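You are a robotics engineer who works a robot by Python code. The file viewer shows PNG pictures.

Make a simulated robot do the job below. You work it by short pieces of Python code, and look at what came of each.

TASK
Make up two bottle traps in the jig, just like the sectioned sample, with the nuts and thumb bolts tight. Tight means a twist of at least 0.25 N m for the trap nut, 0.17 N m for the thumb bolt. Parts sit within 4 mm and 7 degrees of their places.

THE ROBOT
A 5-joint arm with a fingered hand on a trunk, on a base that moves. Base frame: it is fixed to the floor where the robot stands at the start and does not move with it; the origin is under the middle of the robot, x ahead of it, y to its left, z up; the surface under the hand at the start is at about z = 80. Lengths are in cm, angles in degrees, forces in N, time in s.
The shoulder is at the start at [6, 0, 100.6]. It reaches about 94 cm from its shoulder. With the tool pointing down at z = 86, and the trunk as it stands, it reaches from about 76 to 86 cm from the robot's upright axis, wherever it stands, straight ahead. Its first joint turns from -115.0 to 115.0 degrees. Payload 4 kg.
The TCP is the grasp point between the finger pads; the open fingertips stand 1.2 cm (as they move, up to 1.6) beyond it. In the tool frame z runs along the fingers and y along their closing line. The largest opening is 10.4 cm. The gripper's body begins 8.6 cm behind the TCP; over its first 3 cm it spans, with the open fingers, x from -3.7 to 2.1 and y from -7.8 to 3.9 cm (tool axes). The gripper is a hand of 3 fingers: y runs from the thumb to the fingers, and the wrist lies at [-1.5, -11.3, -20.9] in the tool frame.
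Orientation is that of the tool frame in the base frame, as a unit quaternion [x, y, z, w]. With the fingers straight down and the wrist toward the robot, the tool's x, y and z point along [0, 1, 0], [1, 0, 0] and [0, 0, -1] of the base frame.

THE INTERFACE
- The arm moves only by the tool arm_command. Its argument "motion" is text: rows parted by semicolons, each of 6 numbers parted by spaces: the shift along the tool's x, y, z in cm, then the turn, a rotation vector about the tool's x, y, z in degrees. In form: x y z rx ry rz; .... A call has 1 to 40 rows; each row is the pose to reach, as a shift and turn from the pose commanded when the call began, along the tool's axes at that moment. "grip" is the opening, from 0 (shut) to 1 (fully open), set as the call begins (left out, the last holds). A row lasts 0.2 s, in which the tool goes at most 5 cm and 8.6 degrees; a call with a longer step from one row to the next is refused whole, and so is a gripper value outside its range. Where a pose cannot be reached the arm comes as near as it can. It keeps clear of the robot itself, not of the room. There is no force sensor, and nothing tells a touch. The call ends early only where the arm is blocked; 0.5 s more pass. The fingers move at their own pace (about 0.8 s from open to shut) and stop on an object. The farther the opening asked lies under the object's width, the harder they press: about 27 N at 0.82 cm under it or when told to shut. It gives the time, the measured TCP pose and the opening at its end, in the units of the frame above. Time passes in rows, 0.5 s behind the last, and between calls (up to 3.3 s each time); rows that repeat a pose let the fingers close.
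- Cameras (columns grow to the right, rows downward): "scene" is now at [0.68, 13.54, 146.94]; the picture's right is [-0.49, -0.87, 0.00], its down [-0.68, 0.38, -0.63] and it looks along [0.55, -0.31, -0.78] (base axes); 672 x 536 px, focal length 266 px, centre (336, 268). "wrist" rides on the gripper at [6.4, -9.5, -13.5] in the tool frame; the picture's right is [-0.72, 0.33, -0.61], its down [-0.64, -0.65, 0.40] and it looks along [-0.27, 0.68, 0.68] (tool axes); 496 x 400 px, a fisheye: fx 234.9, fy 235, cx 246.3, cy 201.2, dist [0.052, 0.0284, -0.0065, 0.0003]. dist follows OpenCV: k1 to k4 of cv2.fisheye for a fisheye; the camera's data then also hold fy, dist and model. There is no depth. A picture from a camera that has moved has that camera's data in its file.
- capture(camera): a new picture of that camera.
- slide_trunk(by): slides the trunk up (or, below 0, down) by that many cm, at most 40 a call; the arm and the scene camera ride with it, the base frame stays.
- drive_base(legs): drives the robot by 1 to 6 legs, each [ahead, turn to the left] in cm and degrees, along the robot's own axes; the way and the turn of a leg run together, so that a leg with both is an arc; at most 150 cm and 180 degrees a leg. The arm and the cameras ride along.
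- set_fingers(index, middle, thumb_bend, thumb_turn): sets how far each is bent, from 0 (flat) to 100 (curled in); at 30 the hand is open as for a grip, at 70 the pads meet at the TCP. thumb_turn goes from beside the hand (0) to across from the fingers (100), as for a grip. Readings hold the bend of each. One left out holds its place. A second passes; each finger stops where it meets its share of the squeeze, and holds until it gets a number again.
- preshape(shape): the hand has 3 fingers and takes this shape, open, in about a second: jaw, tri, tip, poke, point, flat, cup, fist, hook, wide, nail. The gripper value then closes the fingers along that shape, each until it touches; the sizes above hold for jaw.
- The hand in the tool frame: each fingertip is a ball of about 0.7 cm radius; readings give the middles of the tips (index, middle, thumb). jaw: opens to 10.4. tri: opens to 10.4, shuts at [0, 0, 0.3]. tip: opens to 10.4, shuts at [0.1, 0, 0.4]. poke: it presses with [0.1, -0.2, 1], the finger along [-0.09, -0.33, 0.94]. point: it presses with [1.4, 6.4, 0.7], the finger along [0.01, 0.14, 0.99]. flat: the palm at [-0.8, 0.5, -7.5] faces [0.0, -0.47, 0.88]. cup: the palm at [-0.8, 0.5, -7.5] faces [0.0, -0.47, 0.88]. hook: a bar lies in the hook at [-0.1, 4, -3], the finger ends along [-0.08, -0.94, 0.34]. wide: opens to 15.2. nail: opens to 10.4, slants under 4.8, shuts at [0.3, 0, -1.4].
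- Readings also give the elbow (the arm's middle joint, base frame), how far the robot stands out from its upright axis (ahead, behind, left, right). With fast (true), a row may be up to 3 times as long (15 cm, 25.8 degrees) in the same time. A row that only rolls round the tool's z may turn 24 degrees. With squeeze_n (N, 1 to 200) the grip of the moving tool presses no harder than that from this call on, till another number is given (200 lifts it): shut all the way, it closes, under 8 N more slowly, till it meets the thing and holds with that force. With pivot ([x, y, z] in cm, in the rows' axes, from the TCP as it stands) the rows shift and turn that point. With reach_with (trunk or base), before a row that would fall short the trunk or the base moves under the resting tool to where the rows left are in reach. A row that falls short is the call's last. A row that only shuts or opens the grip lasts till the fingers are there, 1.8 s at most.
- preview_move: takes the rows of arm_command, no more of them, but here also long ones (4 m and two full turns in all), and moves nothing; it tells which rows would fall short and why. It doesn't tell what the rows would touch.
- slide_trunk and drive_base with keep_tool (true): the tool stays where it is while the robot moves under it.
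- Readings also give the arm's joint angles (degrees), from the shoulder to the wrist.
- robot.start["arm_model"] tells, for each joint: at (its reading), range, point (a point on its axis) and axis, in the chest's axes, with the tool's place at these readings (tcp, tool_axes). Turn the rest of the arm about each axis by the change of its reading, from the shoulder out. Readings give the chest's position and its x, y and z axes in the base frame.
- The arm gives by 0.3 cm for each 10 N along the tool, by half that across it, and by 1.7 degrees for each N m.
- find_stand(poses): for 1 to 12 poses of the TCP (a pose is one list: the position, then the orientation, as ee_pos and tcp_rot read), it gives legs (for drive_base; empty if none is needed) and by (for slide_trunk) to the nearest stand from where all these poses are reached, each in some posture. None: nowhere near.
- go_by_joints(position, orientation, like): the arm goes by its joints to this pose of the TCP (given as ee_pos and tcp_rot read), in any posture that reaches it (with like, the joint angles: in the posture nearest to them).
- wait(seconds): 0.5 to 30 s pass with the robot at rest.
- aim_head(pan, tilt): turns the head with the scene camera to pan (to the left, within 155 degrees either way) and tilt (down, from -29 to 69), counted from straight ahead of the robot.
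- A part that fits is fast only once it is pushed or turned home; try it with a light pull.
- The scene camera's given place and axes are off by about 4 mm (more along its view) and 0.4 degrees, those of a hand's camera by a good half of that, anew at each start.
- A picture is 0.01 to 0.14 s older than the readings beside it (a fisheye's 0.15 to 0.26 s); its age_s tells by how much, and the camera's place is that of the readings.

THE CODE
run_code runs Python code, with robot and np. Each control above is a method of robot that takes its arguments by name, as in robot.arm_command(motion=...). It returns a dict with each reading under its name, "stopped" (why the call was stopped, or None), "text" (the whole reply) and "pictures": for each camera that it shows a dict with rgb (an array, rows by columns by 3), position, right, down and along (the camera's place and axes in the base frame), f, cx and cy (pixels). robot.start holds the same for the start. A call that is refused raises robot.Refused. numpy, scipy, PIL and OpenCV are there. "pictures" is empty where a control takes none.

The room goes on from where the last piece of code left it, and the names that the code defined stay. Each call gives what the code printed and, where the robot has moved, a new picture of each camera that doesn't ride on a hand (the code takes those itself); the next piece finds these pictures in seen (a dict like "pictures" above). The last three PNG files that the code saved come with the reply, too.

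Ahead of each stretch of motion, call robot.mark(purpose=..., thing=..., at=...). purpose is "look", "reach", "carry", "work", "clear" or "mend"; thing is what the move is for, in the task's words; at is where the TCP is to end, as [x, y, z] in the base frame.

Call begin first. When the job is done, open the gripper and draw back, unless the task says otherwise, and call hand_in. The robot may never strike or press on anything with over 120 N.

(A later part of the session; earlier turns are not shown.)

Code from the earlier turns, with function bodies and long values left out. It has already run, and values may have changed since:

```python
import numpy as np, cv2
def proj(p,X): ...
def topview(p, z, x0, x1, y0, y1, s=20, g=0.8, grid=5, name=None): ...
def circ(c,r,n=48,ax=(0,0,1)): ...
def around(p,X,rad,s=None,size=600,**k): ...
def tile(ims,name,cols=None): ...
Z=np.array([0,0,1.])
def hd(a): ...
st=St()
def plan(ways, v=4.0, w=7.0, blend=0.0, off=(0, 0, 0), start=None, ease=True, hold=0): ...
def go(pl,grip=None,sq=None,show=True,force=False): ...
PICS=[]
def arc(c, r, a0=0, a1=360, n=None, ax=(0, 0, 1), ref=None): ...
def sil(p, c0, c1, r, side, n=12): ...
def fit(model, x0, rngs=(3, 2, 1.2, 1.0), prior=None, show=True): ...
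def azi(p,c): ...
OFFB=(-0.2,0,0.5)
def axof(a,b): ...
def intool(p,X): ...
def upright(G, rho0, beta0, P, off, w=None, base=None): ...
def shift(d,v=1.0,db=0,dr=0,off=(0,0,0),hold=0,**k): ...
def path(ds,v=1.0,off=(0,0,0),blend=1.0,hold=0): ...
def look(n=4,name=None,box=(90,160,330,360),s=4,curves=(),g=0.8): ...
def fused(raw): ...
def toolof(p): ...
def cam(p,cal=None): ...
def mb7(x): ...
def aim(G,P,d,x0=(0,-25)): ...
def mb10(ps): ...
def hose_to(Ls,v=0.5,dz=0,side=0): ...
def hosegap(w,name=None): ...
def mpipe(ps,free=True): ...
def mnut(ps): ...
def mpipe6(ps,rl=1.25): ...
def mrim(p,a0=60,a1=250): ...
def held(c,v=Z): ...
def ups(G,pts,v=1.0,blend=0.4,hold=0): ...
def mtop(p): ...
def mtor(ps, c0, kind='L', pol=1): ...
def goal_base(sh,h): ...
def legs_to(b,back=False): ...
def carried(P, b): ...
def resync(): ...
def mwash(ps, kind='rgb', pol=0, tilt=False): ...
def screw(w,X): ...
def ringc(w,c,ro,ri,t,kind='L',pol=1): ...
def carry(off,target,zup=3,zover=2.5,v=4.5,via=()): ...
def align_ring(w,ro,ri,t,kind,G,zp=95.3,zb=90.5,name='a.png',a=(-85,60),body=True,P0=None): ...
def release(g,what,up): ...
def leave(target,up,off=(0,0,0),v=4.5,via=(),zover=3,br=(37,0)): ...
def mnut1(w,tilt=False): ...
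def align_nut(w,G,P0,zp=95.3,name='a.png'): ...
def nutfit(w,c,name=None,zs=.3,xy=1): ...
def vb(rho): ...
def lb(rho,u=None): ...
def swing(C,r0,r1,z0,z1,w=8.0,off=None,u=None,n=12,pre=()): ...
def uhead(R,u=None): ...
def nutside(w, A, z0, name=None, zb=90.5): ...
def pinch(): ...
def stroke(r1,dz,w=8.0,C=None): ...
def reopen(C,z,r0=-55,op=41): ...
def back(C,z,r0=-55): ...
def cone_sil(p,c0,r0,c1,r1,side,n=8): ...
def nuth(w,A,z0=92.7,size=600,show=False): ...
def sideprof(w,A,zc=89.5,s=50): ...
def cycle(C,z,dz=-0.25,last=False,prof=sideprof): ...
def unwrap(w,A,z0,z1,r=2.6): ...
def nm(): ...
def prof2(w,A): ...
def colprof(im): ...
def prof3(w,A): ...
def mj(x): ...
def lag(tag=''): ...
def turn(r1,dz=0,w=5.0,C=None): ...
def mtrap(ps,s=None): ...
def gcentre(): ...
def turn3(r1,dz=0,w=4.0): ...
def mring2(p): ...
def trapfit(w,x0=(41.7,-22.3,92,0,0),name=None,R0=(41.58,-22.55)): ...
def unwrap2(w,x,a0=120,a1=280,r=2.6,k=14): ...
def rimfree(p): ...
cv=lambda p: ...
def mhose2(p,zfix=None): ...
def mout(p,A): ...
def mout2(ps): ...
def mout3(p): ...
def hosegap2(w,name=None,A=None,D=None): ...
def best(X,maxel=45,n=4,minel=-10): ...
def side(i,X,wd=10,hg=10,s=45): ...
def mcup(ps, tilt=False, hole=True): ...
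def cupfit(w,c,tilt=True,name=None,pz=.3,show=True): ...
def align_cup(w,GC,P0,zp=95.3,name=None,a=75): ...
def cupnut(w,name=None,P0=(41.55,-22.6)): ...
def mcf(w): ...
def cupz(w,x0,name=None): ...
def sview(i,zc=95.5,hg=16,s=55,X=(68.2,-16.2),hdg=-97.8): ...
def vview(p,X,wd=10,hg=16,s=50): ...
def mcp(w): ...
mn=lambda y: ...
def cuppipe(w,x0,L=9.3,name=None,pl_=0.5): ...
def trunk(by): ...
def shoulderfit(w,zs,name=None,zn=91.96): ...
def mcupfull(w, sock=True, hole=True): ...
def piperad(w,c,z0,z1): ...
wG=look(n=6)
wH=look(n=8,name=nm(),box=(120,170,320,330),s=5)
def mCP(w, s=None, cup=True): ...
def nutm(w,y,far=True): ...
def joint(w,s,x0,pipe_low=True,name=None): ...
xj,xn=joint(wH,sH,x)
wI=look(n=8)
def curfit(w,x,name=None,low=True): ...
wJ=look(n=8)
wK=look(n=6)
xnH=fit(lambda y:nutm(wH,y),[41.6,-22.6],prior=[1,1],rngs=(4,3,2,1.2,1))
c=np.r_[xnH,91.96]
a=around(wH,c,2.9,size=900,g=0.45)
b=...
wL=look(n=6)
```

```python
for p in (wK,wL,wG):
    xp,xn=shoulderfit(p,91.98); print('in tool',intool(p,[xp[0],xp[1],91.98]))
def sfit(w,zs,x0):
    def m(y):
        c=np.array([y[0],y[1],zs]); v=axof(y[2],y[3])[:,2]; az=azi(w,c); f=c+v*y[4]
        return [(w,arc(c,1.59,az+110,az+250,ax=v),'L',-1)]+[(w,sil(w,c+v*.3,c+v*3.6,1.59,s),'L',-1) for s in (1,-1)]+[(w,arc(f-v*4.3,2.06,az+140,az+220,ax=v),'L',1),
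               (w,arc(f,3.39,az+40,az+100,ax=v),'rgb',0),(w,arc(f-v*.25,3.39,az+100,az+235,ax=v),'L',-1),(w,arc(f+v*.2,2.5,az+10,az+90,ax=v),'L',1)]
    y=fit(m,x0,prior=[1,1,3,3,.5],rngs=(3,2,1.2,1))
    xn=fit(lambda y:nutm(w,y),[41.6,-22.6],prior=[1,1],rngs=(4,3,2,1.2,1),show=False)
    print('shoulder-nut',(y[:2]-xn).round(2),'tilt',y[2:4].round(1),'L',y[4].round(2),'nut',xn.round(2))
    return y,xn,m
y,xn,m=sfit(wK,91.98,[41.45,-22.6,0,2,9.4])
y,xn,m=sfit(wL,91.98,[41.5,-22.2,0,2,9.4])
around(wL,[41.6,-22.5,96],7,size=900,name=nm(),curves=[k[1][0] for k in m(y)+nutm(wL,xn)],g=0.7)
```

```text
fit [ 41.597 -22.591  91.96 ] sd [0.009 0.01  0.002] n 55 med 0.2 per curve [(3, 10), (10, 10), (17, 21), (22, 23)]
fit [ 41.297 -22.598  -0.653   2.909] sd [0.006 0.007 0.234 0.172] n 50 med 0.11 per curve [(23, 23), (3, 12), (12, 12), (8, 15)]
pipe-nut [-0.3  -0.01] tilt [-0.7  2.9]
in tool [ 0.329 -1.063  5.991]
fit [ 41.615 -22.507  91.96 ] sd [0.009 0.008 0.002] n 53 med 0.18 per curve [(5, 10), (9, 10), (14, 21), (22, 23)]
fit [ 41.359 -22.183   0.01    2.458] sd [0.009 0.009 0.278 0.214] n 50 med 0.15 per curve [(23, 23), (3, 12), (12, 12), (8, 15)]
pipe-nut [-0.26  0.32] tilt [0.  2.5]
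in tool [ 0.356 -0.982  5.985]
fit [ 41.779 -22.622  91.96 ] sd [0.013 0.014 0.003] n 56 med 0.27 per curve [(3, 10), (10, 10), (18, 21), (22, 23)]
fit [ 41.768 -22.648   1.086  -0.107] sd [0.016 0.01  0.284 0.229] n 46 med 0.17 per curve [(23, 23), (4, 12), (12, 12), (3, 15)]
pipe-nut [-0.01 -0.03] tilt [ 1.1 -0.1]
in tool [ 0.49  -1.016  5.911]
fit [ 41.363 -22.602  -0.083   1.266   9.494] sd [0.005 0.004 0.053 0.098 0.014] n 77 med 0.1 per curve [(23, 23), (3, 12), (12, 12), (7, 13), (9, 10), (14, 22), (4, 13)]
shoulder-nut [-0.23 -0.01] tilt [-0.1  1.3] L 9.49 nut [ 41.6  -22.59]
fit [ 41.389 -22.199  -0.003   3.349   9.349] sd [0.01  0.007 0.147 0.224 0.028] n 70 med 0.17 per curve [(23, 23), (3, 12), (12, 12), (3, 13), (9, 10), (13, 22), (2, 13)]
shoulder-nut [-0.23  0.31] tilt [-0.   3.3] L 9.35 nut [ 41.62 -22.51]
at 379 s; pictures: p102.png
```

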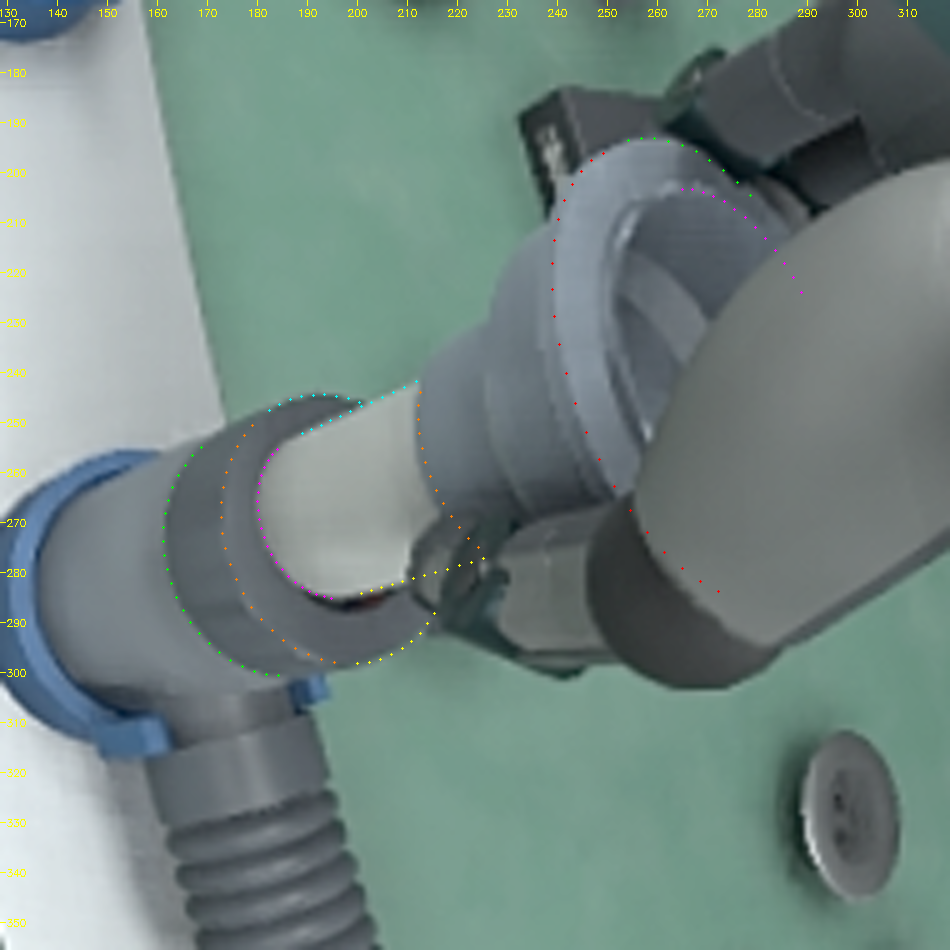

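```python
Pt,Rt=toolof(wL)
G=dict(c=Rt.T@(np.array([41.375,-22.195,91.98])-Pt),v=Rt.T@axof(0,1.9)[:,2])
c0=st.P+st.R@G['c']; print(c0)
b,rho=upright(G,st.rho,st.beta,[41.64,-22.52,92.1],G['c']); print(b,rho)
pl=plan([(c0[0],c0[1],92.15,st.beta,st.rho,0.5),(41.64,-22.52,92.1,b,rho,0.3)],off=G['c'],blend=0.03); print(pl[-1]['q'])
go(pl,force=True,show=False); lag()
wM=look(n=8); Pt,Rt=toolof(wM); cs=Pt+Rt@G['c']; print(cs)
y,xn,m=sfit(wM,cs[2]-0.05,[cs[0],cs[1],0,0,9.42])
around(wM,[41.6,-22.5,93],4.5,size=900,name=nm(),curves=[k[1][0] for k in m(y)+nutm(wM,xn)]+[circ([*xn,91.96],1.67)],g=0.7)
```

```text
[ 41.378 -22.204  91.451]
44.32166240649394 -9.407885793658227
[ -9.089 -10.995 145.857   0.817  -9.408]
 dq [-0.01 -0.55  0.07  0.49  0.21] dP [ 0.02 -0.07  0.12] tips [0.58, 2.24, 0.29] [-0.01, -2.87, 0.22] w 3.7
tool [ 41.63 -22.11  98.36] minus cmd [-0.   -0.03  0.2 ] [ 0.11  0.15 -0.14] tips [[0.58, 2.24, 0.29], [-1.09, 2.06, 0.39], [-0.01, -2.87, 0.22]]
[ 41.619 -22.535  92.297]
fit [ 41.548 -22.425   1.412  -0.479   9.527] sd [0.011 0.007 0.084 0.165 0.024] n 76 med 0.18 per curve [(23, 23), (4, 12), (12, 12), (7, 13), (9, 10), (13, 22), (3, 13)]
shoulder-nut [-0.21  0.09] tilt [ 1.4 -0.5] L 9.53 nut [ 41.76 -22.51]
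at 381 s; pictures: scene, p103.png
```

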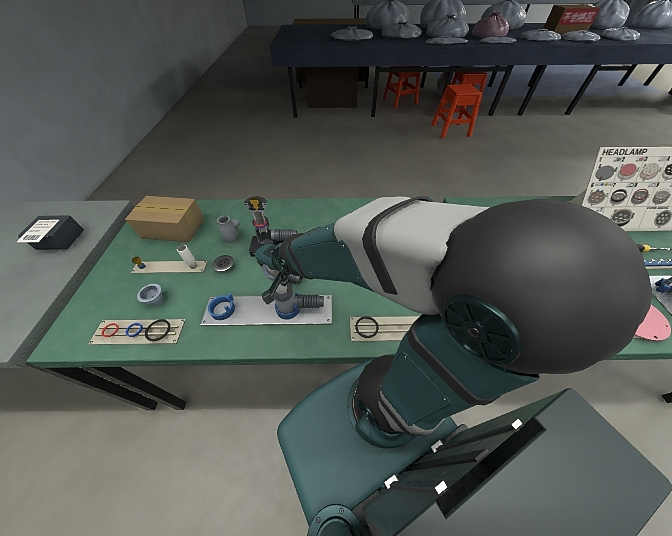

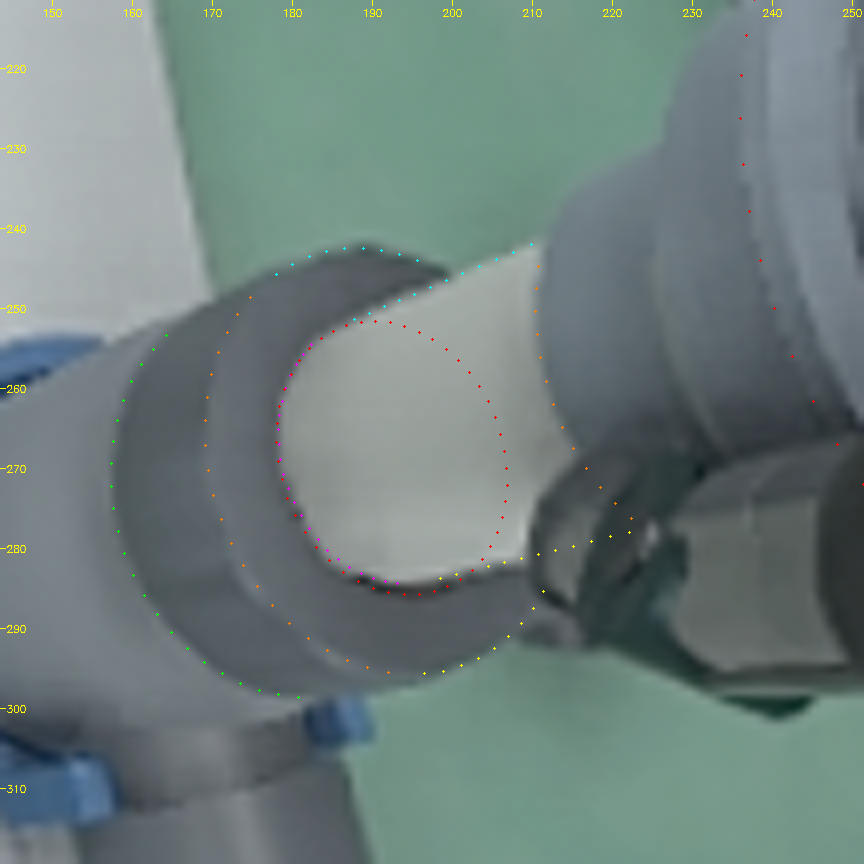

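```python
go(shift((0.03,-0.03,0.35),v=0.4),force=True,show=False); lag()
wN=look(n=8); Pt,Rt=toolof(wN); cs=Pt+Rt@G['c']; print(cs)
for dz in (0.3,0.15):
    y,xn,m=sfit(wN,cs[2]-dz,[cs[0],cs[1],0.5,0,9.42]); print('   z',round(cs[2]-dz,2),'in tool',intool(wN,[y[0],y[1],cs[2]-dz]))
around(wN,[41.6,-22.5,96],7,size=900,name=nm(),curves=[k[1][0] for k in m(y)+nutm(wN,xn)]+[circ([*xn,91.96],1.67)],g=0.7)
def edgepx(w):
    L=w['rgb'].astype(float).mean(2); o=[]
    for (r0,r1,c0,c1,sg) in ((262,270,172,186,1),(246,254,204,218,-1),(214,224,236,244,1)):
        p=L[r0:r1,c0:c1].mean(0); g=np.gradient(p)*sg; i=np.argmax(g[1:-1])+1; o.append(c0+i+0.5*(g[i-1]-g[i+1])/(g[i-1]-2*g[i]+g[i+1]))
    return np.round(o,2)
for k,p in (('H',wH),('I',wI),('J',wJ),('K',wK),('L',wL),('M',wM),('N',wN)): print(k,edgepx(p))
```

```text
dq [ 0.03 -0.36 -0.04  0.53  0.21] dP [-0.04 -0.02  0.09] tips [0.58, 2.24, 0.29] [-0.01, -2.87, 0.22] w 3.67
tool [ 41.66 -22.08  98.61] minus cmd [0.   0.03 0.1 ] [ 0.08  0.17 -0.1 ] tips [[0.58, 2.24, 0.29], [-1.09, 2.06, 0.39], [-0.01, -2.87, 0.22]]
[ 41.656 -22.51   92.554]
fit [ 41.739 -22.403   1.204  -0.68    9.706] sd [0.014 0.009 0.096 0.176 0.028] n 77 med 0.21 per curve [(22, 23), (4, 12), (12, 12), (7, 13), (9, 10), (14, 22), (4, 13)]
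shoulder-nut [0.09 0.12] tilt [ 1.2 -0.7] L 9.71 nut [ 41.65 -22.52]
   z 92.25 in tool [ 0.408 -0.882  6.294]
fit [ 41.639 -22.402   1.305  -0.466   9.595] sd [0.012 0.008 0.089 0.17  0.027] n 77 med 0.19 per curve [(22, 23), (4, 12), (12, 12), (7, 13), (9, 10), (14, 22), (4, 13)]
shoulder-nut [-0.01  0.12] tilt [ 1.3 -0.5] L 9.59 nut [ 41.65 -22.52]
   z 92.4 in tool [ 0.45  -0.943  6.13 ]
H [171.73 209.25 236.82]
I [170.82 209.68 236.82]
J [179.63 210.   237.03]
K [180.25 211.13 239.23]
L [180.3  211.22 239.6 ]
M [178.65 210.31 239.75]
N [178.5  210.31 239.77]
at 381 s; pictures: scene, p104.png
```

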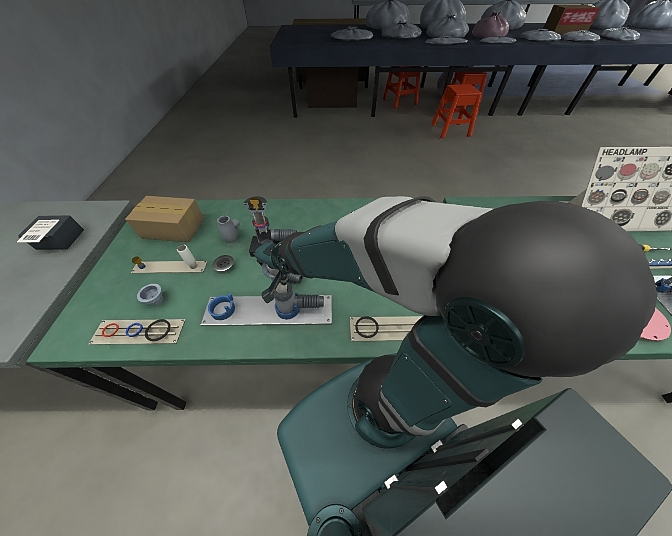

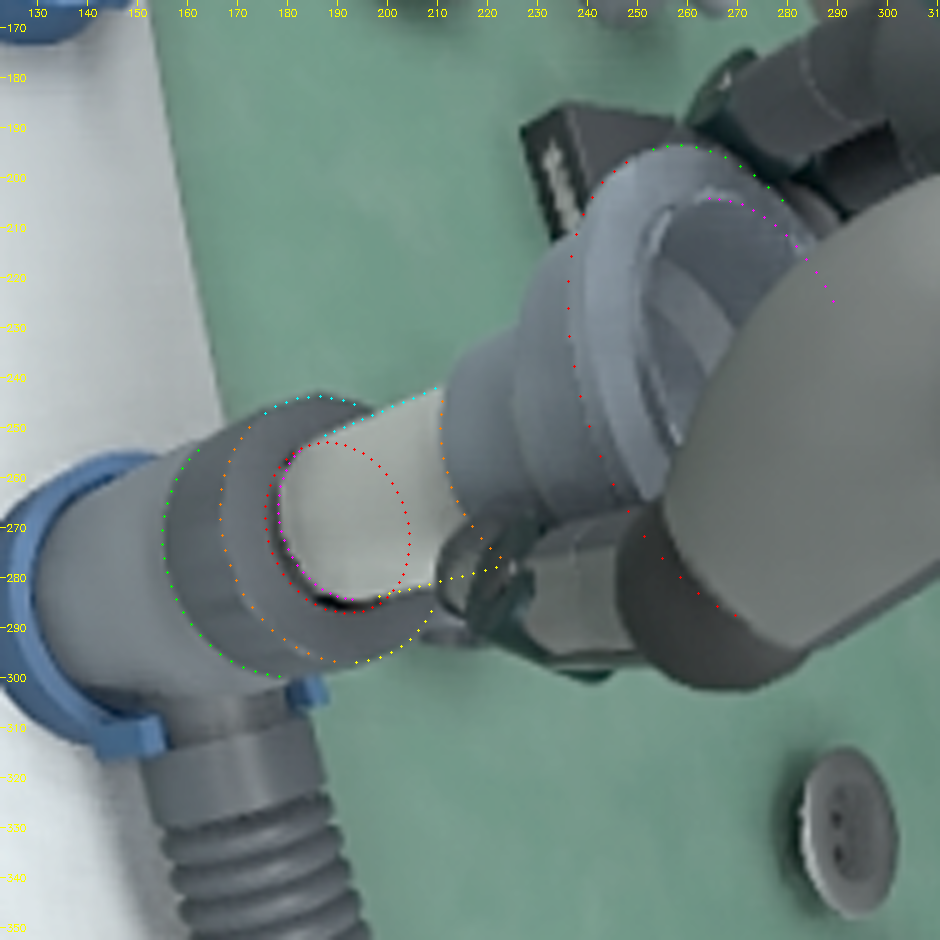

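```python
Pt,Rt=toolof(wN)
G=dict(c=Rt.T@(np.array([41.675,-22.40,92.35])-Pt),v=Rt.T@axof(1.2,0.2)[:,2])
c0=st.P+st.R@G['c']; print(c0)
tx,ty=c0[0]-0.01,c0[1]-0.12
pl=ups(G,[(tx,ty,c0[2]-0.05,0.25),(tx,ty,c0[2]-0.85,0.25)],blend=0.02); print(pl[-1]['q'])
go(pl,force=True,show=False); lag()
wO=look(n=6); print(edgepx(wO))
xn=fit(lambda y:nutm(wO,y),[41.6,-22.6],prior=[1,1],rngs=(4,3,2,1.2,1),show=False)
y,xn,m=sfit(wO,91.98,[tx,ty,0,0,9.42])
around(wO,[41.6,-22.5,93],4.5,size=900,name=nm(),curves=[circ([*xn,91.96],1.67)],g=0.7)
```

```text
[ 41.689 -22.44   92.246]
[ -9.187 -10.181 145.801   0.573 -10.846]
 dq [-0.01 -0.32 -0.2   0.73 -0.05] dP [0.01 0.04 0.24] tips [0.58, 2.24, 0.29] [-0.01, -2.87, 0.22] w 3.67
tool [ 41.65 -22.08  97.82] minus cmd [0.01 0.03 0.17] [-0.18  0.13  0.12] tips [[0.58, 2.24, 0.29], [-1.09, 2.06, 0.39], [-0.01, -2.87, 0.22]]
[181.19 210.31 239.84]
fit [ 41.404 -22.558  -0.318   2.375   9.198] sd [0.014 0.011 0.137 0.215 0.03 ] n 68 med 0.21 per curve [(19, 23), (3, 12), (11, 12), (6, 13), (8, 10), (13, 22), (3, 13)]
shoulder-nut [-0.1  -0.02] tilt [-0.3  2.4] L 9.2 nut [ 41.51 -22.54]
at 383 s; pictures: scene, p105.png
```

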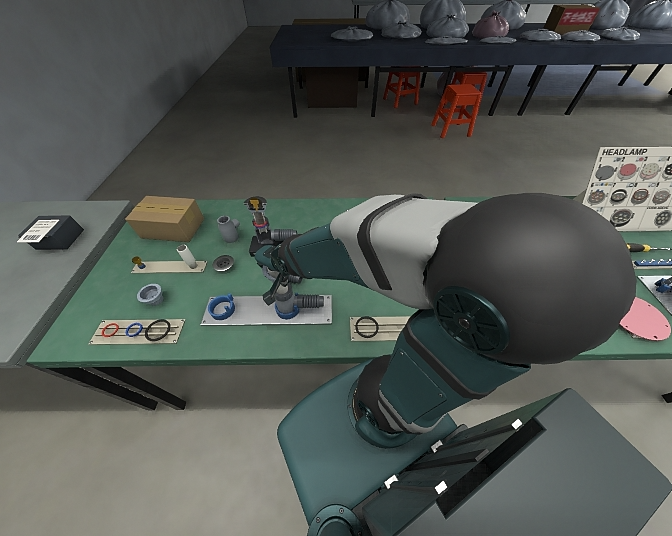

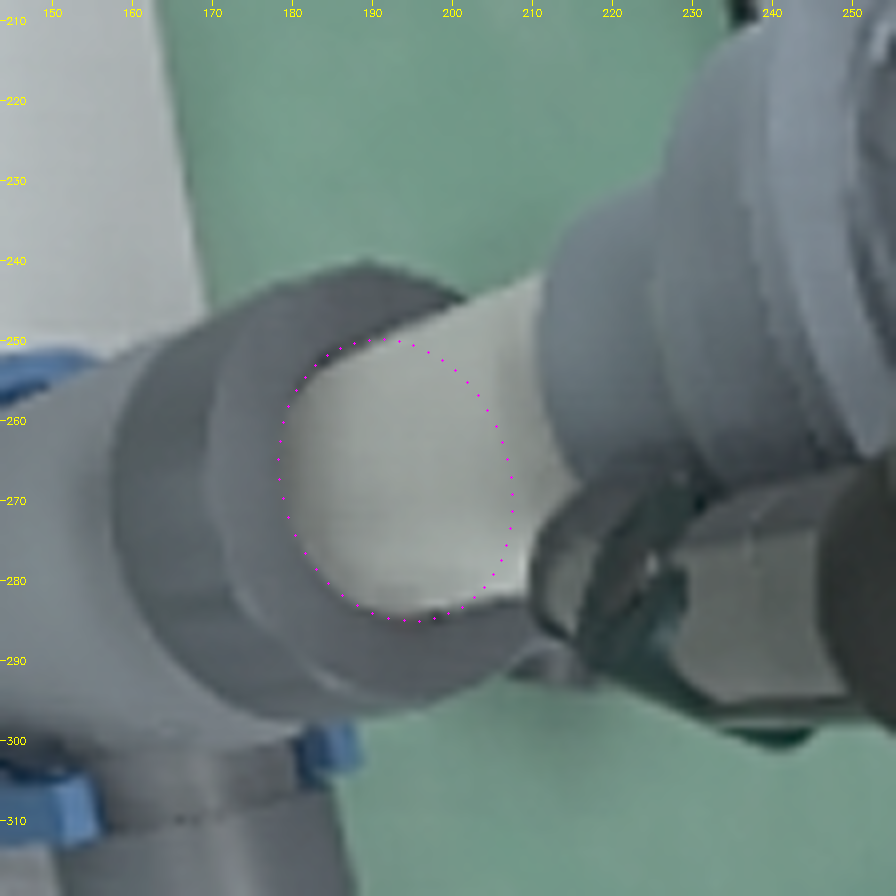

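```python
go(shift((0,0,-0.75),v=0.25),force=True,show=False); lag()
wP=look(n=4); print(edgepx(wP))
around(wP,[41.6,-22.5,95],7,size=800,name=nm(),g=0.7)
```

```text
dq [-0.01 -0.35 -0.14  0.69 -0.05] dP [0.01 0.09 0.29] tips [0.58, 2.24, 0.29] [-0.01, -2.87, 0.22] w 3.71
tool [ 41.65 -22.05  97.09] minus cmd [0.01 0.06 0.18] [-0.18  0.13  0.05] tips [[0.58, 2.24, 0.29], [-1.01, 2.19, 0.33], [-0.01, -2.87, 0.22]]
[186.16 210.29 239.9 ]
at 384 s; pictures: scene, p106.png
```

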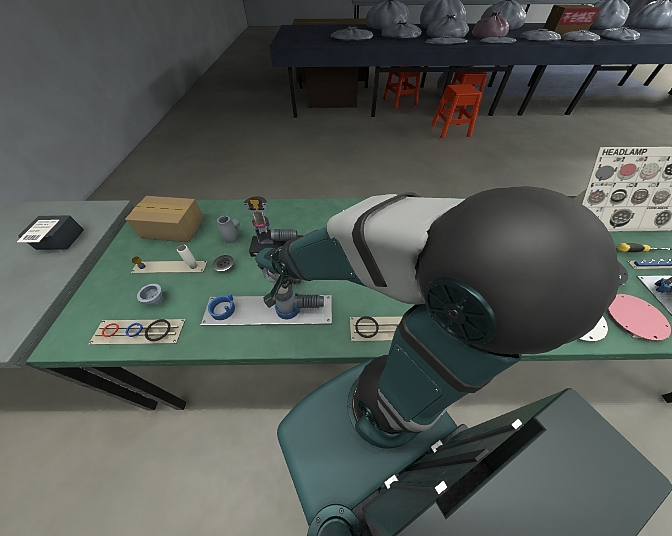

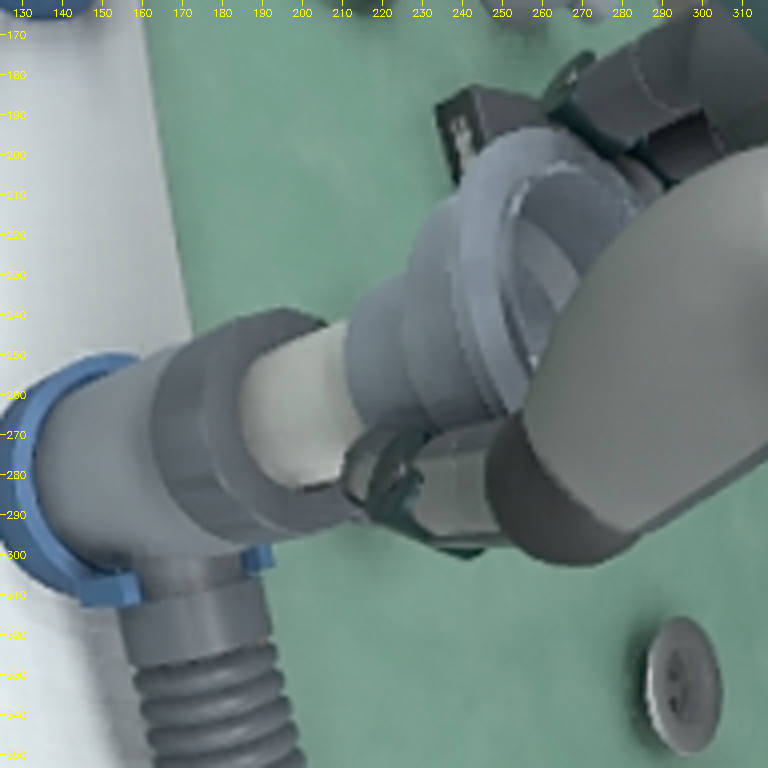

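```python
trunk(-1.3); lag(); wQ=look(n=2); print(edgepx(wQ))
if st.r['ee_pos'][2]-st.P[2]<0.4:
    trunk(-1.0); lag(); wR=look(n=5); print(edgepx(wR))
    Pt,Rt=toolof(wR); print('shoulder z',(Pt+Rt@G['c']).round(2))
    around(wR,[41.6,-22.5,94],7,size=800,name=nm(),g=0.7)
```

```text
t 384.6 stopped None ee [41.75, -22.06, 95.78] err [0.11 0.05 0.18] rot err [-0.1  0.   0.1] w 3.71 bend [59.0, 60.0, 54.0, 100.0] q [ -9.2  -9.4 146.   -0.3 -10.9] H 104.48
H 105.91 -> 104.48
 dq [-0.01 -0.15 -0.25  0.5  -0.05] dP [0.11 0.05 0.18] tips [0.58, 2.24, 0.29] [-0.01, -2.87, 0.22] w 3.71
tool [ 41.78 -22.05  95.83] minus cmd [0.15 0.06 0.22] [-0.15  0.07  0.08] tips [[0.58, 2.24, 0.29], [-1.01, 2.19, 0.33], [-0.01, -2.87, 0.22]]
[182.89 210.28 239.88]
t 385.5 stopped None ee [41.87, -21.99, 95.15] err [0.23 0.12 0.55] rot err [-0.1  0.   0.1] w 3.7 bend [60.0, 60.0, 53.0, 100.0] q [ -9.2  -9.6 145.8   0.2 -10.9] H 103.59
H 104.48 -> 103.59
 dq [-0.01 -0.52 -0.52  1.25 -0.05] dP [0.23 0.12 0.55] tips [0.52, 2.1, 0.39] [-0.01, -2.87, 0.22] w 3.7
tool [ 41.77 -22.02  95.09] minus cmd [0.13 0.09 0.49] [-0.21  0.09  0.1 ] tips [[0.52, 2.1, 0.39], [-1.01, 2.19, 0.33], [-0.01, -2.87, 0.22]]
[175.35 211.26 242.71]
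shoulder z [ 41.8  -22.49  88.84]
at 386 s; pictures: scene, p107.png
```

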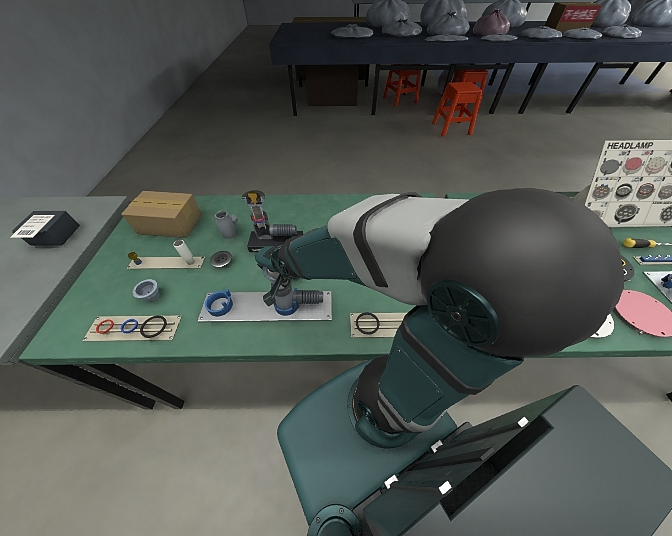

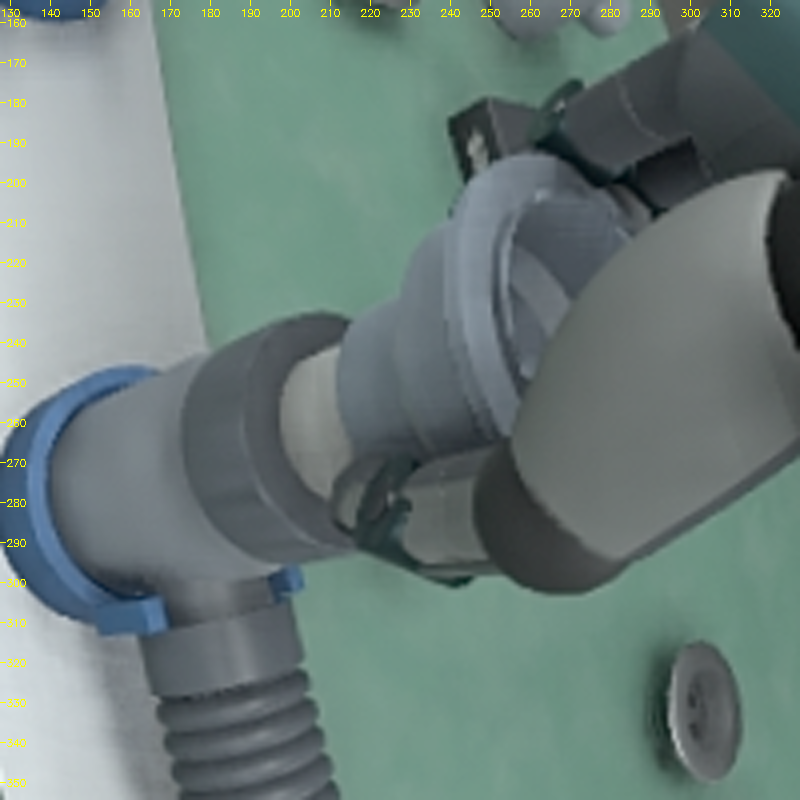

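```python
def gap(w):
    L=w['rgb'].astype(float).mean(2); p=L[254:262,186:220].mean(0); g=np.gradient(p); o=[]
    for sg in (1,-1):
        gg=g*sg; i=np.argmax(gg[1:-1])+1; o.append(186+i+0.5*(gg[i-1]-gg[i+1])/(gg[i-1]-2*gg[i]+gg[i+1]))
    return np.round(o,2),round(o[1]-o[0],2)
print(gap(wR))
robot.mark(purpose='work',thing='pipe with cup (light pull)',at=[41.7,-22.1,95.7])
go(shift((0,0,1.0),v=0.3),force=True,show=False); lag()
wS=look(n=5); print(gap(wS))
tile([vview(wR,[41.6,-22.55,90],wd=10,hg=22,s=40),vview(wS,[41.6,-22.55,90],wd=10,hg=22,s=40)],nm(),cols=2)
```

```text
(array([197.75, 212.01]), np.float64(14.26))
 dq [ 0.09 -0.31 -0.09  0.61 -0.05] dP [0.01 0.04 0.14] tips [0.52, 2.1, 0.39] [-0.01, -2.87, 0.22] w 3.67
tool [ 41.69 -22.12  95.73] minus cmd [ 0.05 -0.01  0.12] [-0.21  0.12  0.05] tips [[0.52, 2.1, 0.39], [-1.09, 2.17, 0.35], [-0.01, -2.87, 0.22]]
(array([194.09, 211.78]), np.float64(17.69))
at 387 s; pictures: scene, p108.png
```

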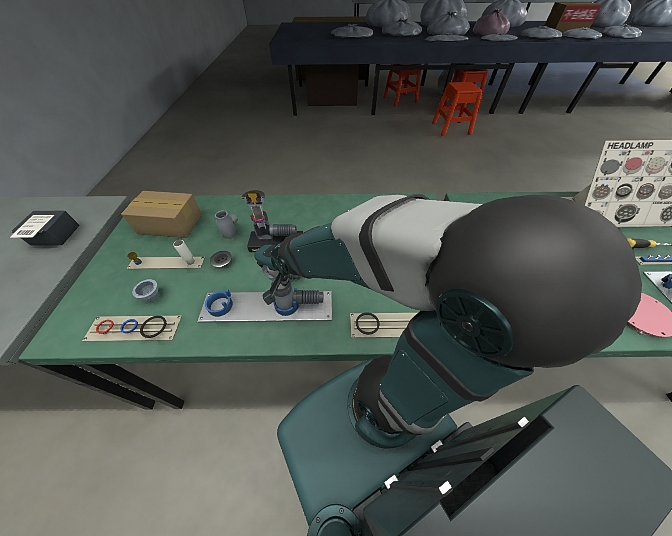

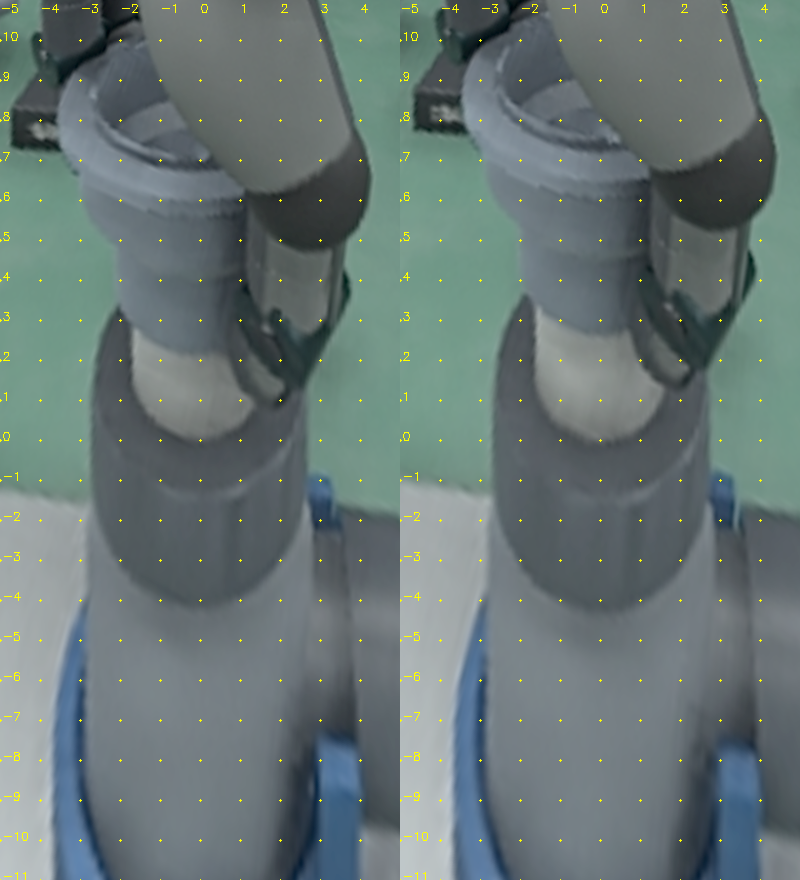

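```python
robot.mark(purpose='work',thing='pipe with cup (press home)',at=[41.7,-22.1,95.0])
go(path([(-0.04,0,-0.45,0.3),(-0.08,-0.03,-1.42,0.25)],blend=0.03,hold=2),grip=0,sq=28,force=True,show=False); lag('press')
wT=look(n=3); print(gap(wT))
go(shift((0.04,0.02,1.35),v=0.35),force=True,show=False); lag('pull')
wU=look(n=5); print(gap(wU))
tile([vview(wT,[41.6,-22.55,90],wd=10,hg=22,s=40),vview(wU,[41.6,-22.55,90],wd=10,hg=22,s=40)],nm(),cols=2)
```

```text
press dq [ 0.01 -0.99 -0.83  1.94 -0.15] dP [0.22 0.05 0.78] tips [0.67, 1.92, 0.31] [-0.02, -2.78, 0.22] w 3.3
tool [ 41.7  -22.09  94.97] minus cmd [0.14 0.06 0.79] [-0.11  0.01  0.08] tips [[0.67, 1.92, 0.31], [-1.08, 2.03, 0.28], [-0.02, -2.78, 0.22]]
(array([198.81, 213.07]), np.float64(14.26))
pull dq [ 0.   -0.07 -0.02  0.19 -0.15] dP [ 0.11 -0.1   0.1 ] tips [0.62, 1.92, 0.33] [-0.02, -2.78, 0.22] w 3.35
tool [ 41.65 -22.17  95.59] minus cmd [ 0.05 -0.04  0.06] [-0.22  0.12  0.11] tips [[0.62, 1.92, 0.33], [-1.14, 1.93, 0.36], [-0.02, -2.78, 0.22]]
(array([196.01, 212.53]), np.float64(16.52))
at 391 s; pictures: scene, p109.png
```

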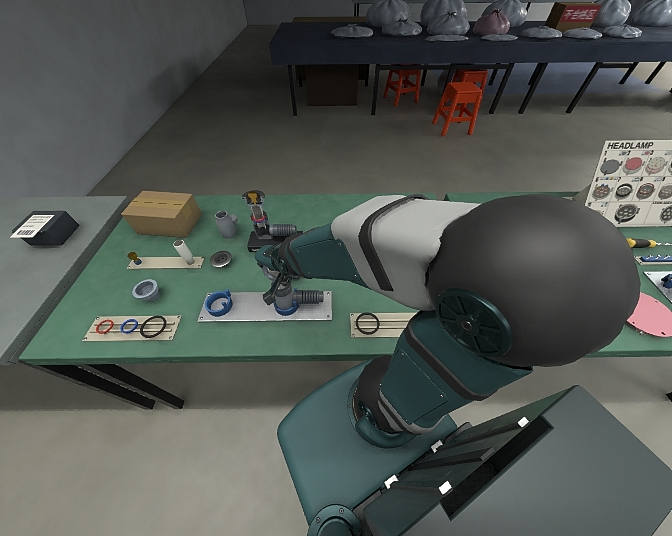

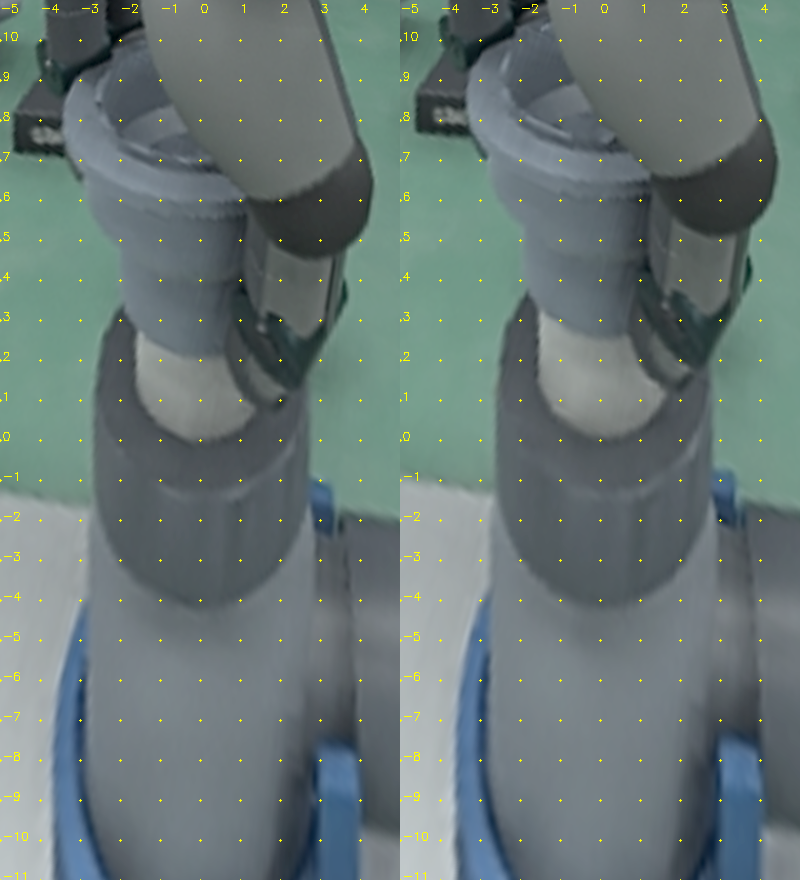

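```python
robot.mark(purpose='clear',thing='cup (right trap)',at=[41.6,-22.2,103.5])
go(shift((-0.02,0,-0.55),v=0.4),force=True,show=False); lag()
go(shift((0,0,0),hold=1),grip=0.9,force=True,show=False); print(st.r['fingertips'])
wV=look(n=5); print(gap(wV))
t=np.array(st.r['fingertips'])
if t[:2,1].min()>4.6 and t[2,1]<-4.6:
    trunk(8.5)
    wW=look(n=5); xc=cupz(wW,[41.7,-22.5,98.6],nm()); trapfit(wW,x0=(41.6,-22.55,91.96,0,0))
```

```text
dq [ 0.02 -0.04 -0.05  0.31 -0.05] dP [0.16 0.   0.15] tips [0.62, 1.92, 0.33] [-0.02, -2.78, 0.22] w 3.4
[[0.66, 5.38, 0.4], [-1.1, 5.38, 0.42], [0.02, -5.47, 0.25]]
tool [ 41.61 -22.08  95.11] minus cmd [0.03 0.05 0.13] [-0.22  0.15  0.09] tips [[0.66, 5.38, 0.4], [-1.1, 5.38, 0.42], [0.02, -5.47, 0.25]]
(array([197.47, 211.62]), np.float64(14.14))
t 394.8 stopped None ee [41.65, -22.15, 103.57] err [ 0.07 -0.03  0.09] rot err [-0.2  0.2  0.1] w 9.42 bend [33.0, 34.0, 35.0, 98.0] q [ -9.2 -10.  146.    0.3 -10.9] H 112.07
H 103.46 -> 112.07
tool [ 41.6  -22.1  103.55] minus cmd [0.02 0.03 0.07] [-0.15  0.14  0.13] tips [[0.66, 5.38, 0.4], [-1.1, 5.38, 0.42], [-0.03, -5.51, 0.29]]
cup [ 41.4  -22.59  98.77] tilt [0.4 0.7] in tool [ 0.355 -0.953  4.698] r [6.34 6.5  4.57]
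fit [ 41.21  -22.603  92.641   0.572  -2.435] sd [0.035 0.007 0.074 0.131 0.328] n 112 med 0.17 per curve [(21, 21), (13, 18), (22, 23), (12, 12), (9, 12), (11, 12), (12, 12), (7, 12)]
fit [ 41.689 -22.614   3.105   3.619] sd [0.012 0.006 0.011 0.009] n 54 med 0.09 per curve [(22, 22), (8, 9), (20, 20)]
top [ 41.21 -22.6   92.64] axis [-0.042 -0.01   0.999] at ring [ 41.58 -22.52  83.95] ring [ 41.69 -22.61   3.11   3.62] in tool [ 1.392 -1.836 11.853]
at 395 s; pictures: scene, p110.png
```

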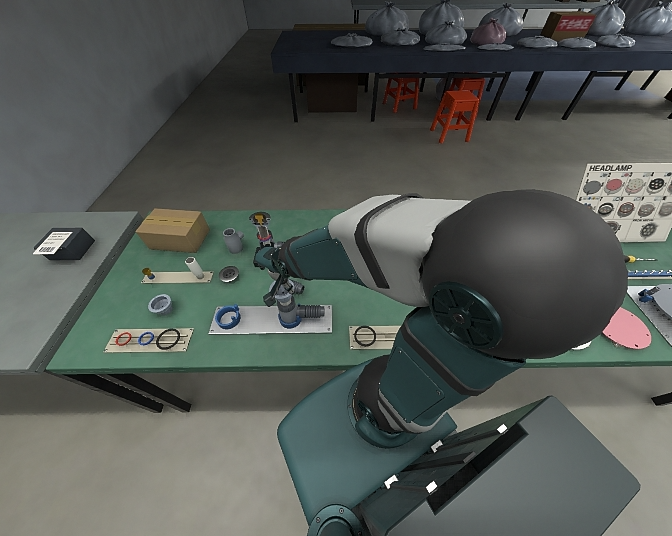

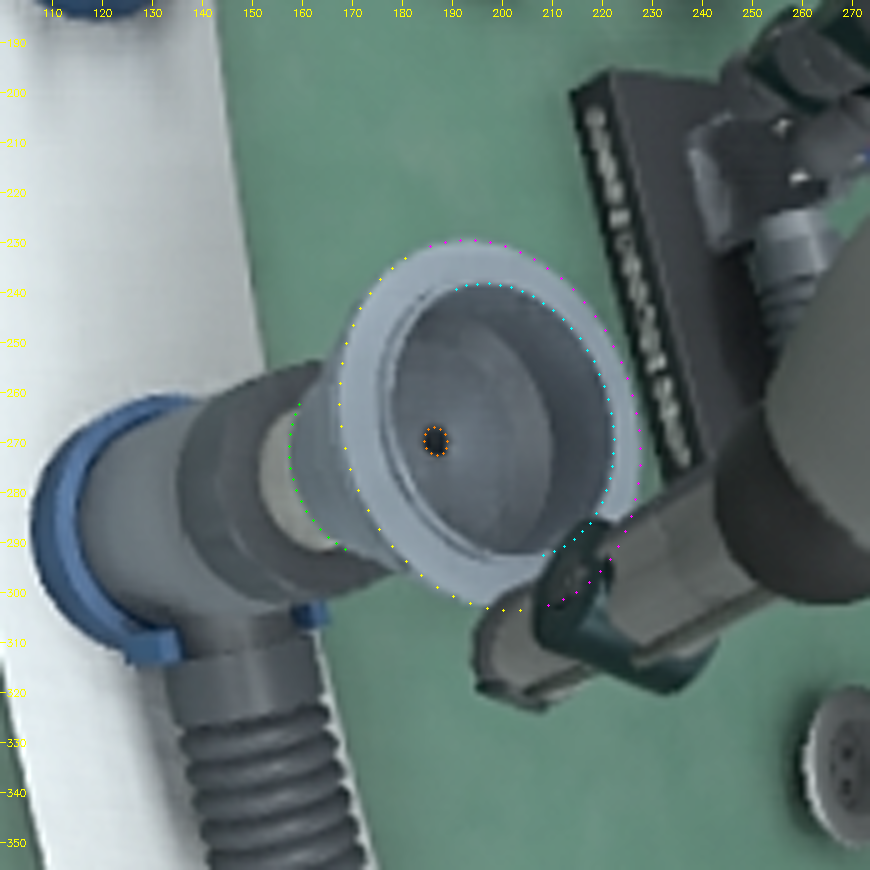

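```python
B1=np.array([76.9,-2.3,89.5])
robot.mark(purpose='reach',thing='trap body (left trap)',at=[76.9,-2.3,94.0])
pl=plan([(47,-16.5,105,38,-3,4.5),(58,-7.5,105,37,0,4.8),(71,-2.2,100,37,0,4.5),(76.6,-2.3,93.3,37,0,3)],off=OFFB,blend=4)
print(len(pl),[k['ok'] for k in pl])
S=np.array([68.2,-16.2]); print('min dist to sample',min(np.linalg.norm(k['P'][:2]-S) for k in pl))
go(pl,grip=0.75,force=True)
w1=look(n=6,name=nm(),box=(130,170,330,350),s=4)
```

```text
13 [True, True, True, True, True, True, True, True, True, True, True, True, True]
min dist to sample 12.154534905441635
t 397.9 stopped None ee [76.69, -2.15, 93.72] err [ 0.19 -0.02 -0.08] rot err [-0.2  0.1  0.1] w 7.54 bend [40.0, 40.0, 42.0, 99.0] q [-8.8 66.8 40.9 35.5 -0.2] H 112.07
tool [76.59 -2.21 93.78] minus cmd [ 0.08 -0.08 -0.02] [-0.21  0.17  0.08] tips [[0.62, 4.59, 0.37], [-1.03, 4.6, 0.47], [0.03, -4.69, 0.28]]
at 398 s; pictures: scene, p111.png
```

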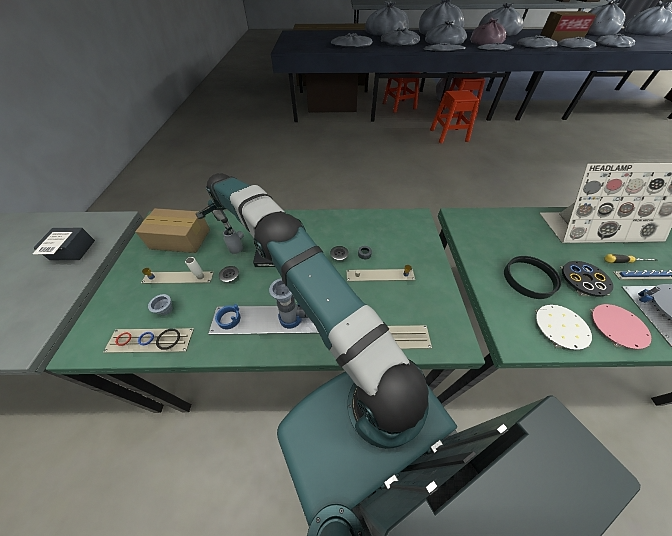

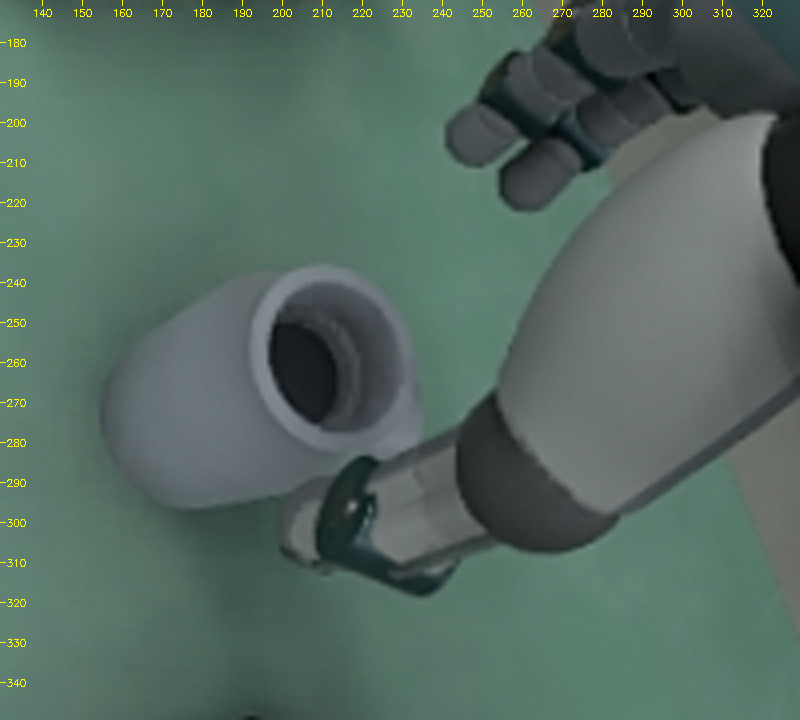

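```python
def mtop2(p):
    def m(x):
        az=azi(p,x); return [(p,arc(x[:3],2.209,az-70,az+100),'L',-1),(p,arc(x[:3],2.209,az+110,az+250),'L',-1),(p,arc(x[:3],1.80),'L',1)]
    return m
xb=fit(mtop2(w1),[76.9,-2.3,89.55],prior=[1,1,.3],rngs=(5,3,2,1.2,1))
xb2=fit(mtop2(w1),[76.9,-2.3,89.55],prior=[1,1,.001],rngs=(5,3,2,1.2,1))
def inview(X,n=8):
    o=[]
    for i,P in enumerate(PICS):
        try: p=cam(P)
        except: continue
        d=np.array(X)-p['position']; D=np.linalg.norm(d)
        if d@p['along']<0.3*D: continue
        uv=proj(p,X)[0]; H,W=p['rgb'].shape[:2]
        if 20<uv[0]<W-20 and 20<uv[1]<H-20:
            if W==496 and uv[0]>225 and uv[1]>135 and uv[0]-uv[1]>-90: continue
            o.append((round(D,1),round(azi(p,X)),i))
    o.sort(); res=[]
    for q in o:
        if all(abs(q[1]-k[1])>6 for k in res): res.append(q)
    return res[:n]
iv=inview([78,-3,85]); print(iv)
A=np.array([76.9,-2.3,84.45]); d=hd(-31)
tile([around(cam(PICS[i]),A+Z*.5,7,size=400,g=0.7,curves=[circ(A+d*5,1.59,ax=d),circ(A+Z*5.1,2.2)]) for _,_,i in iv],nm(),cols=4)
```

```text
fit [77.017 -2.43  89.376] sd [0.026 0.006 0.04 ] n 105 med 0.19 per curve [(23, 28), (20, 23), (59, 60)]
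fit [76.907 -2.431 89.55 ] sd [0.006 0.007 0.001] n 102 med 0.2 per curve [(23, 28), (20, 23), (56, 60)]
[(np.float64(26.4), -8, 179), (np.float64(32.9), 3, 13), (np.float64(40.7), -25, 0), (np.float64(49.0), 12, 26), (np.float64(54.3), 20, 104), (np.float64(55.3), 28, 121)]
at 398 s; pictures: p112.png
```

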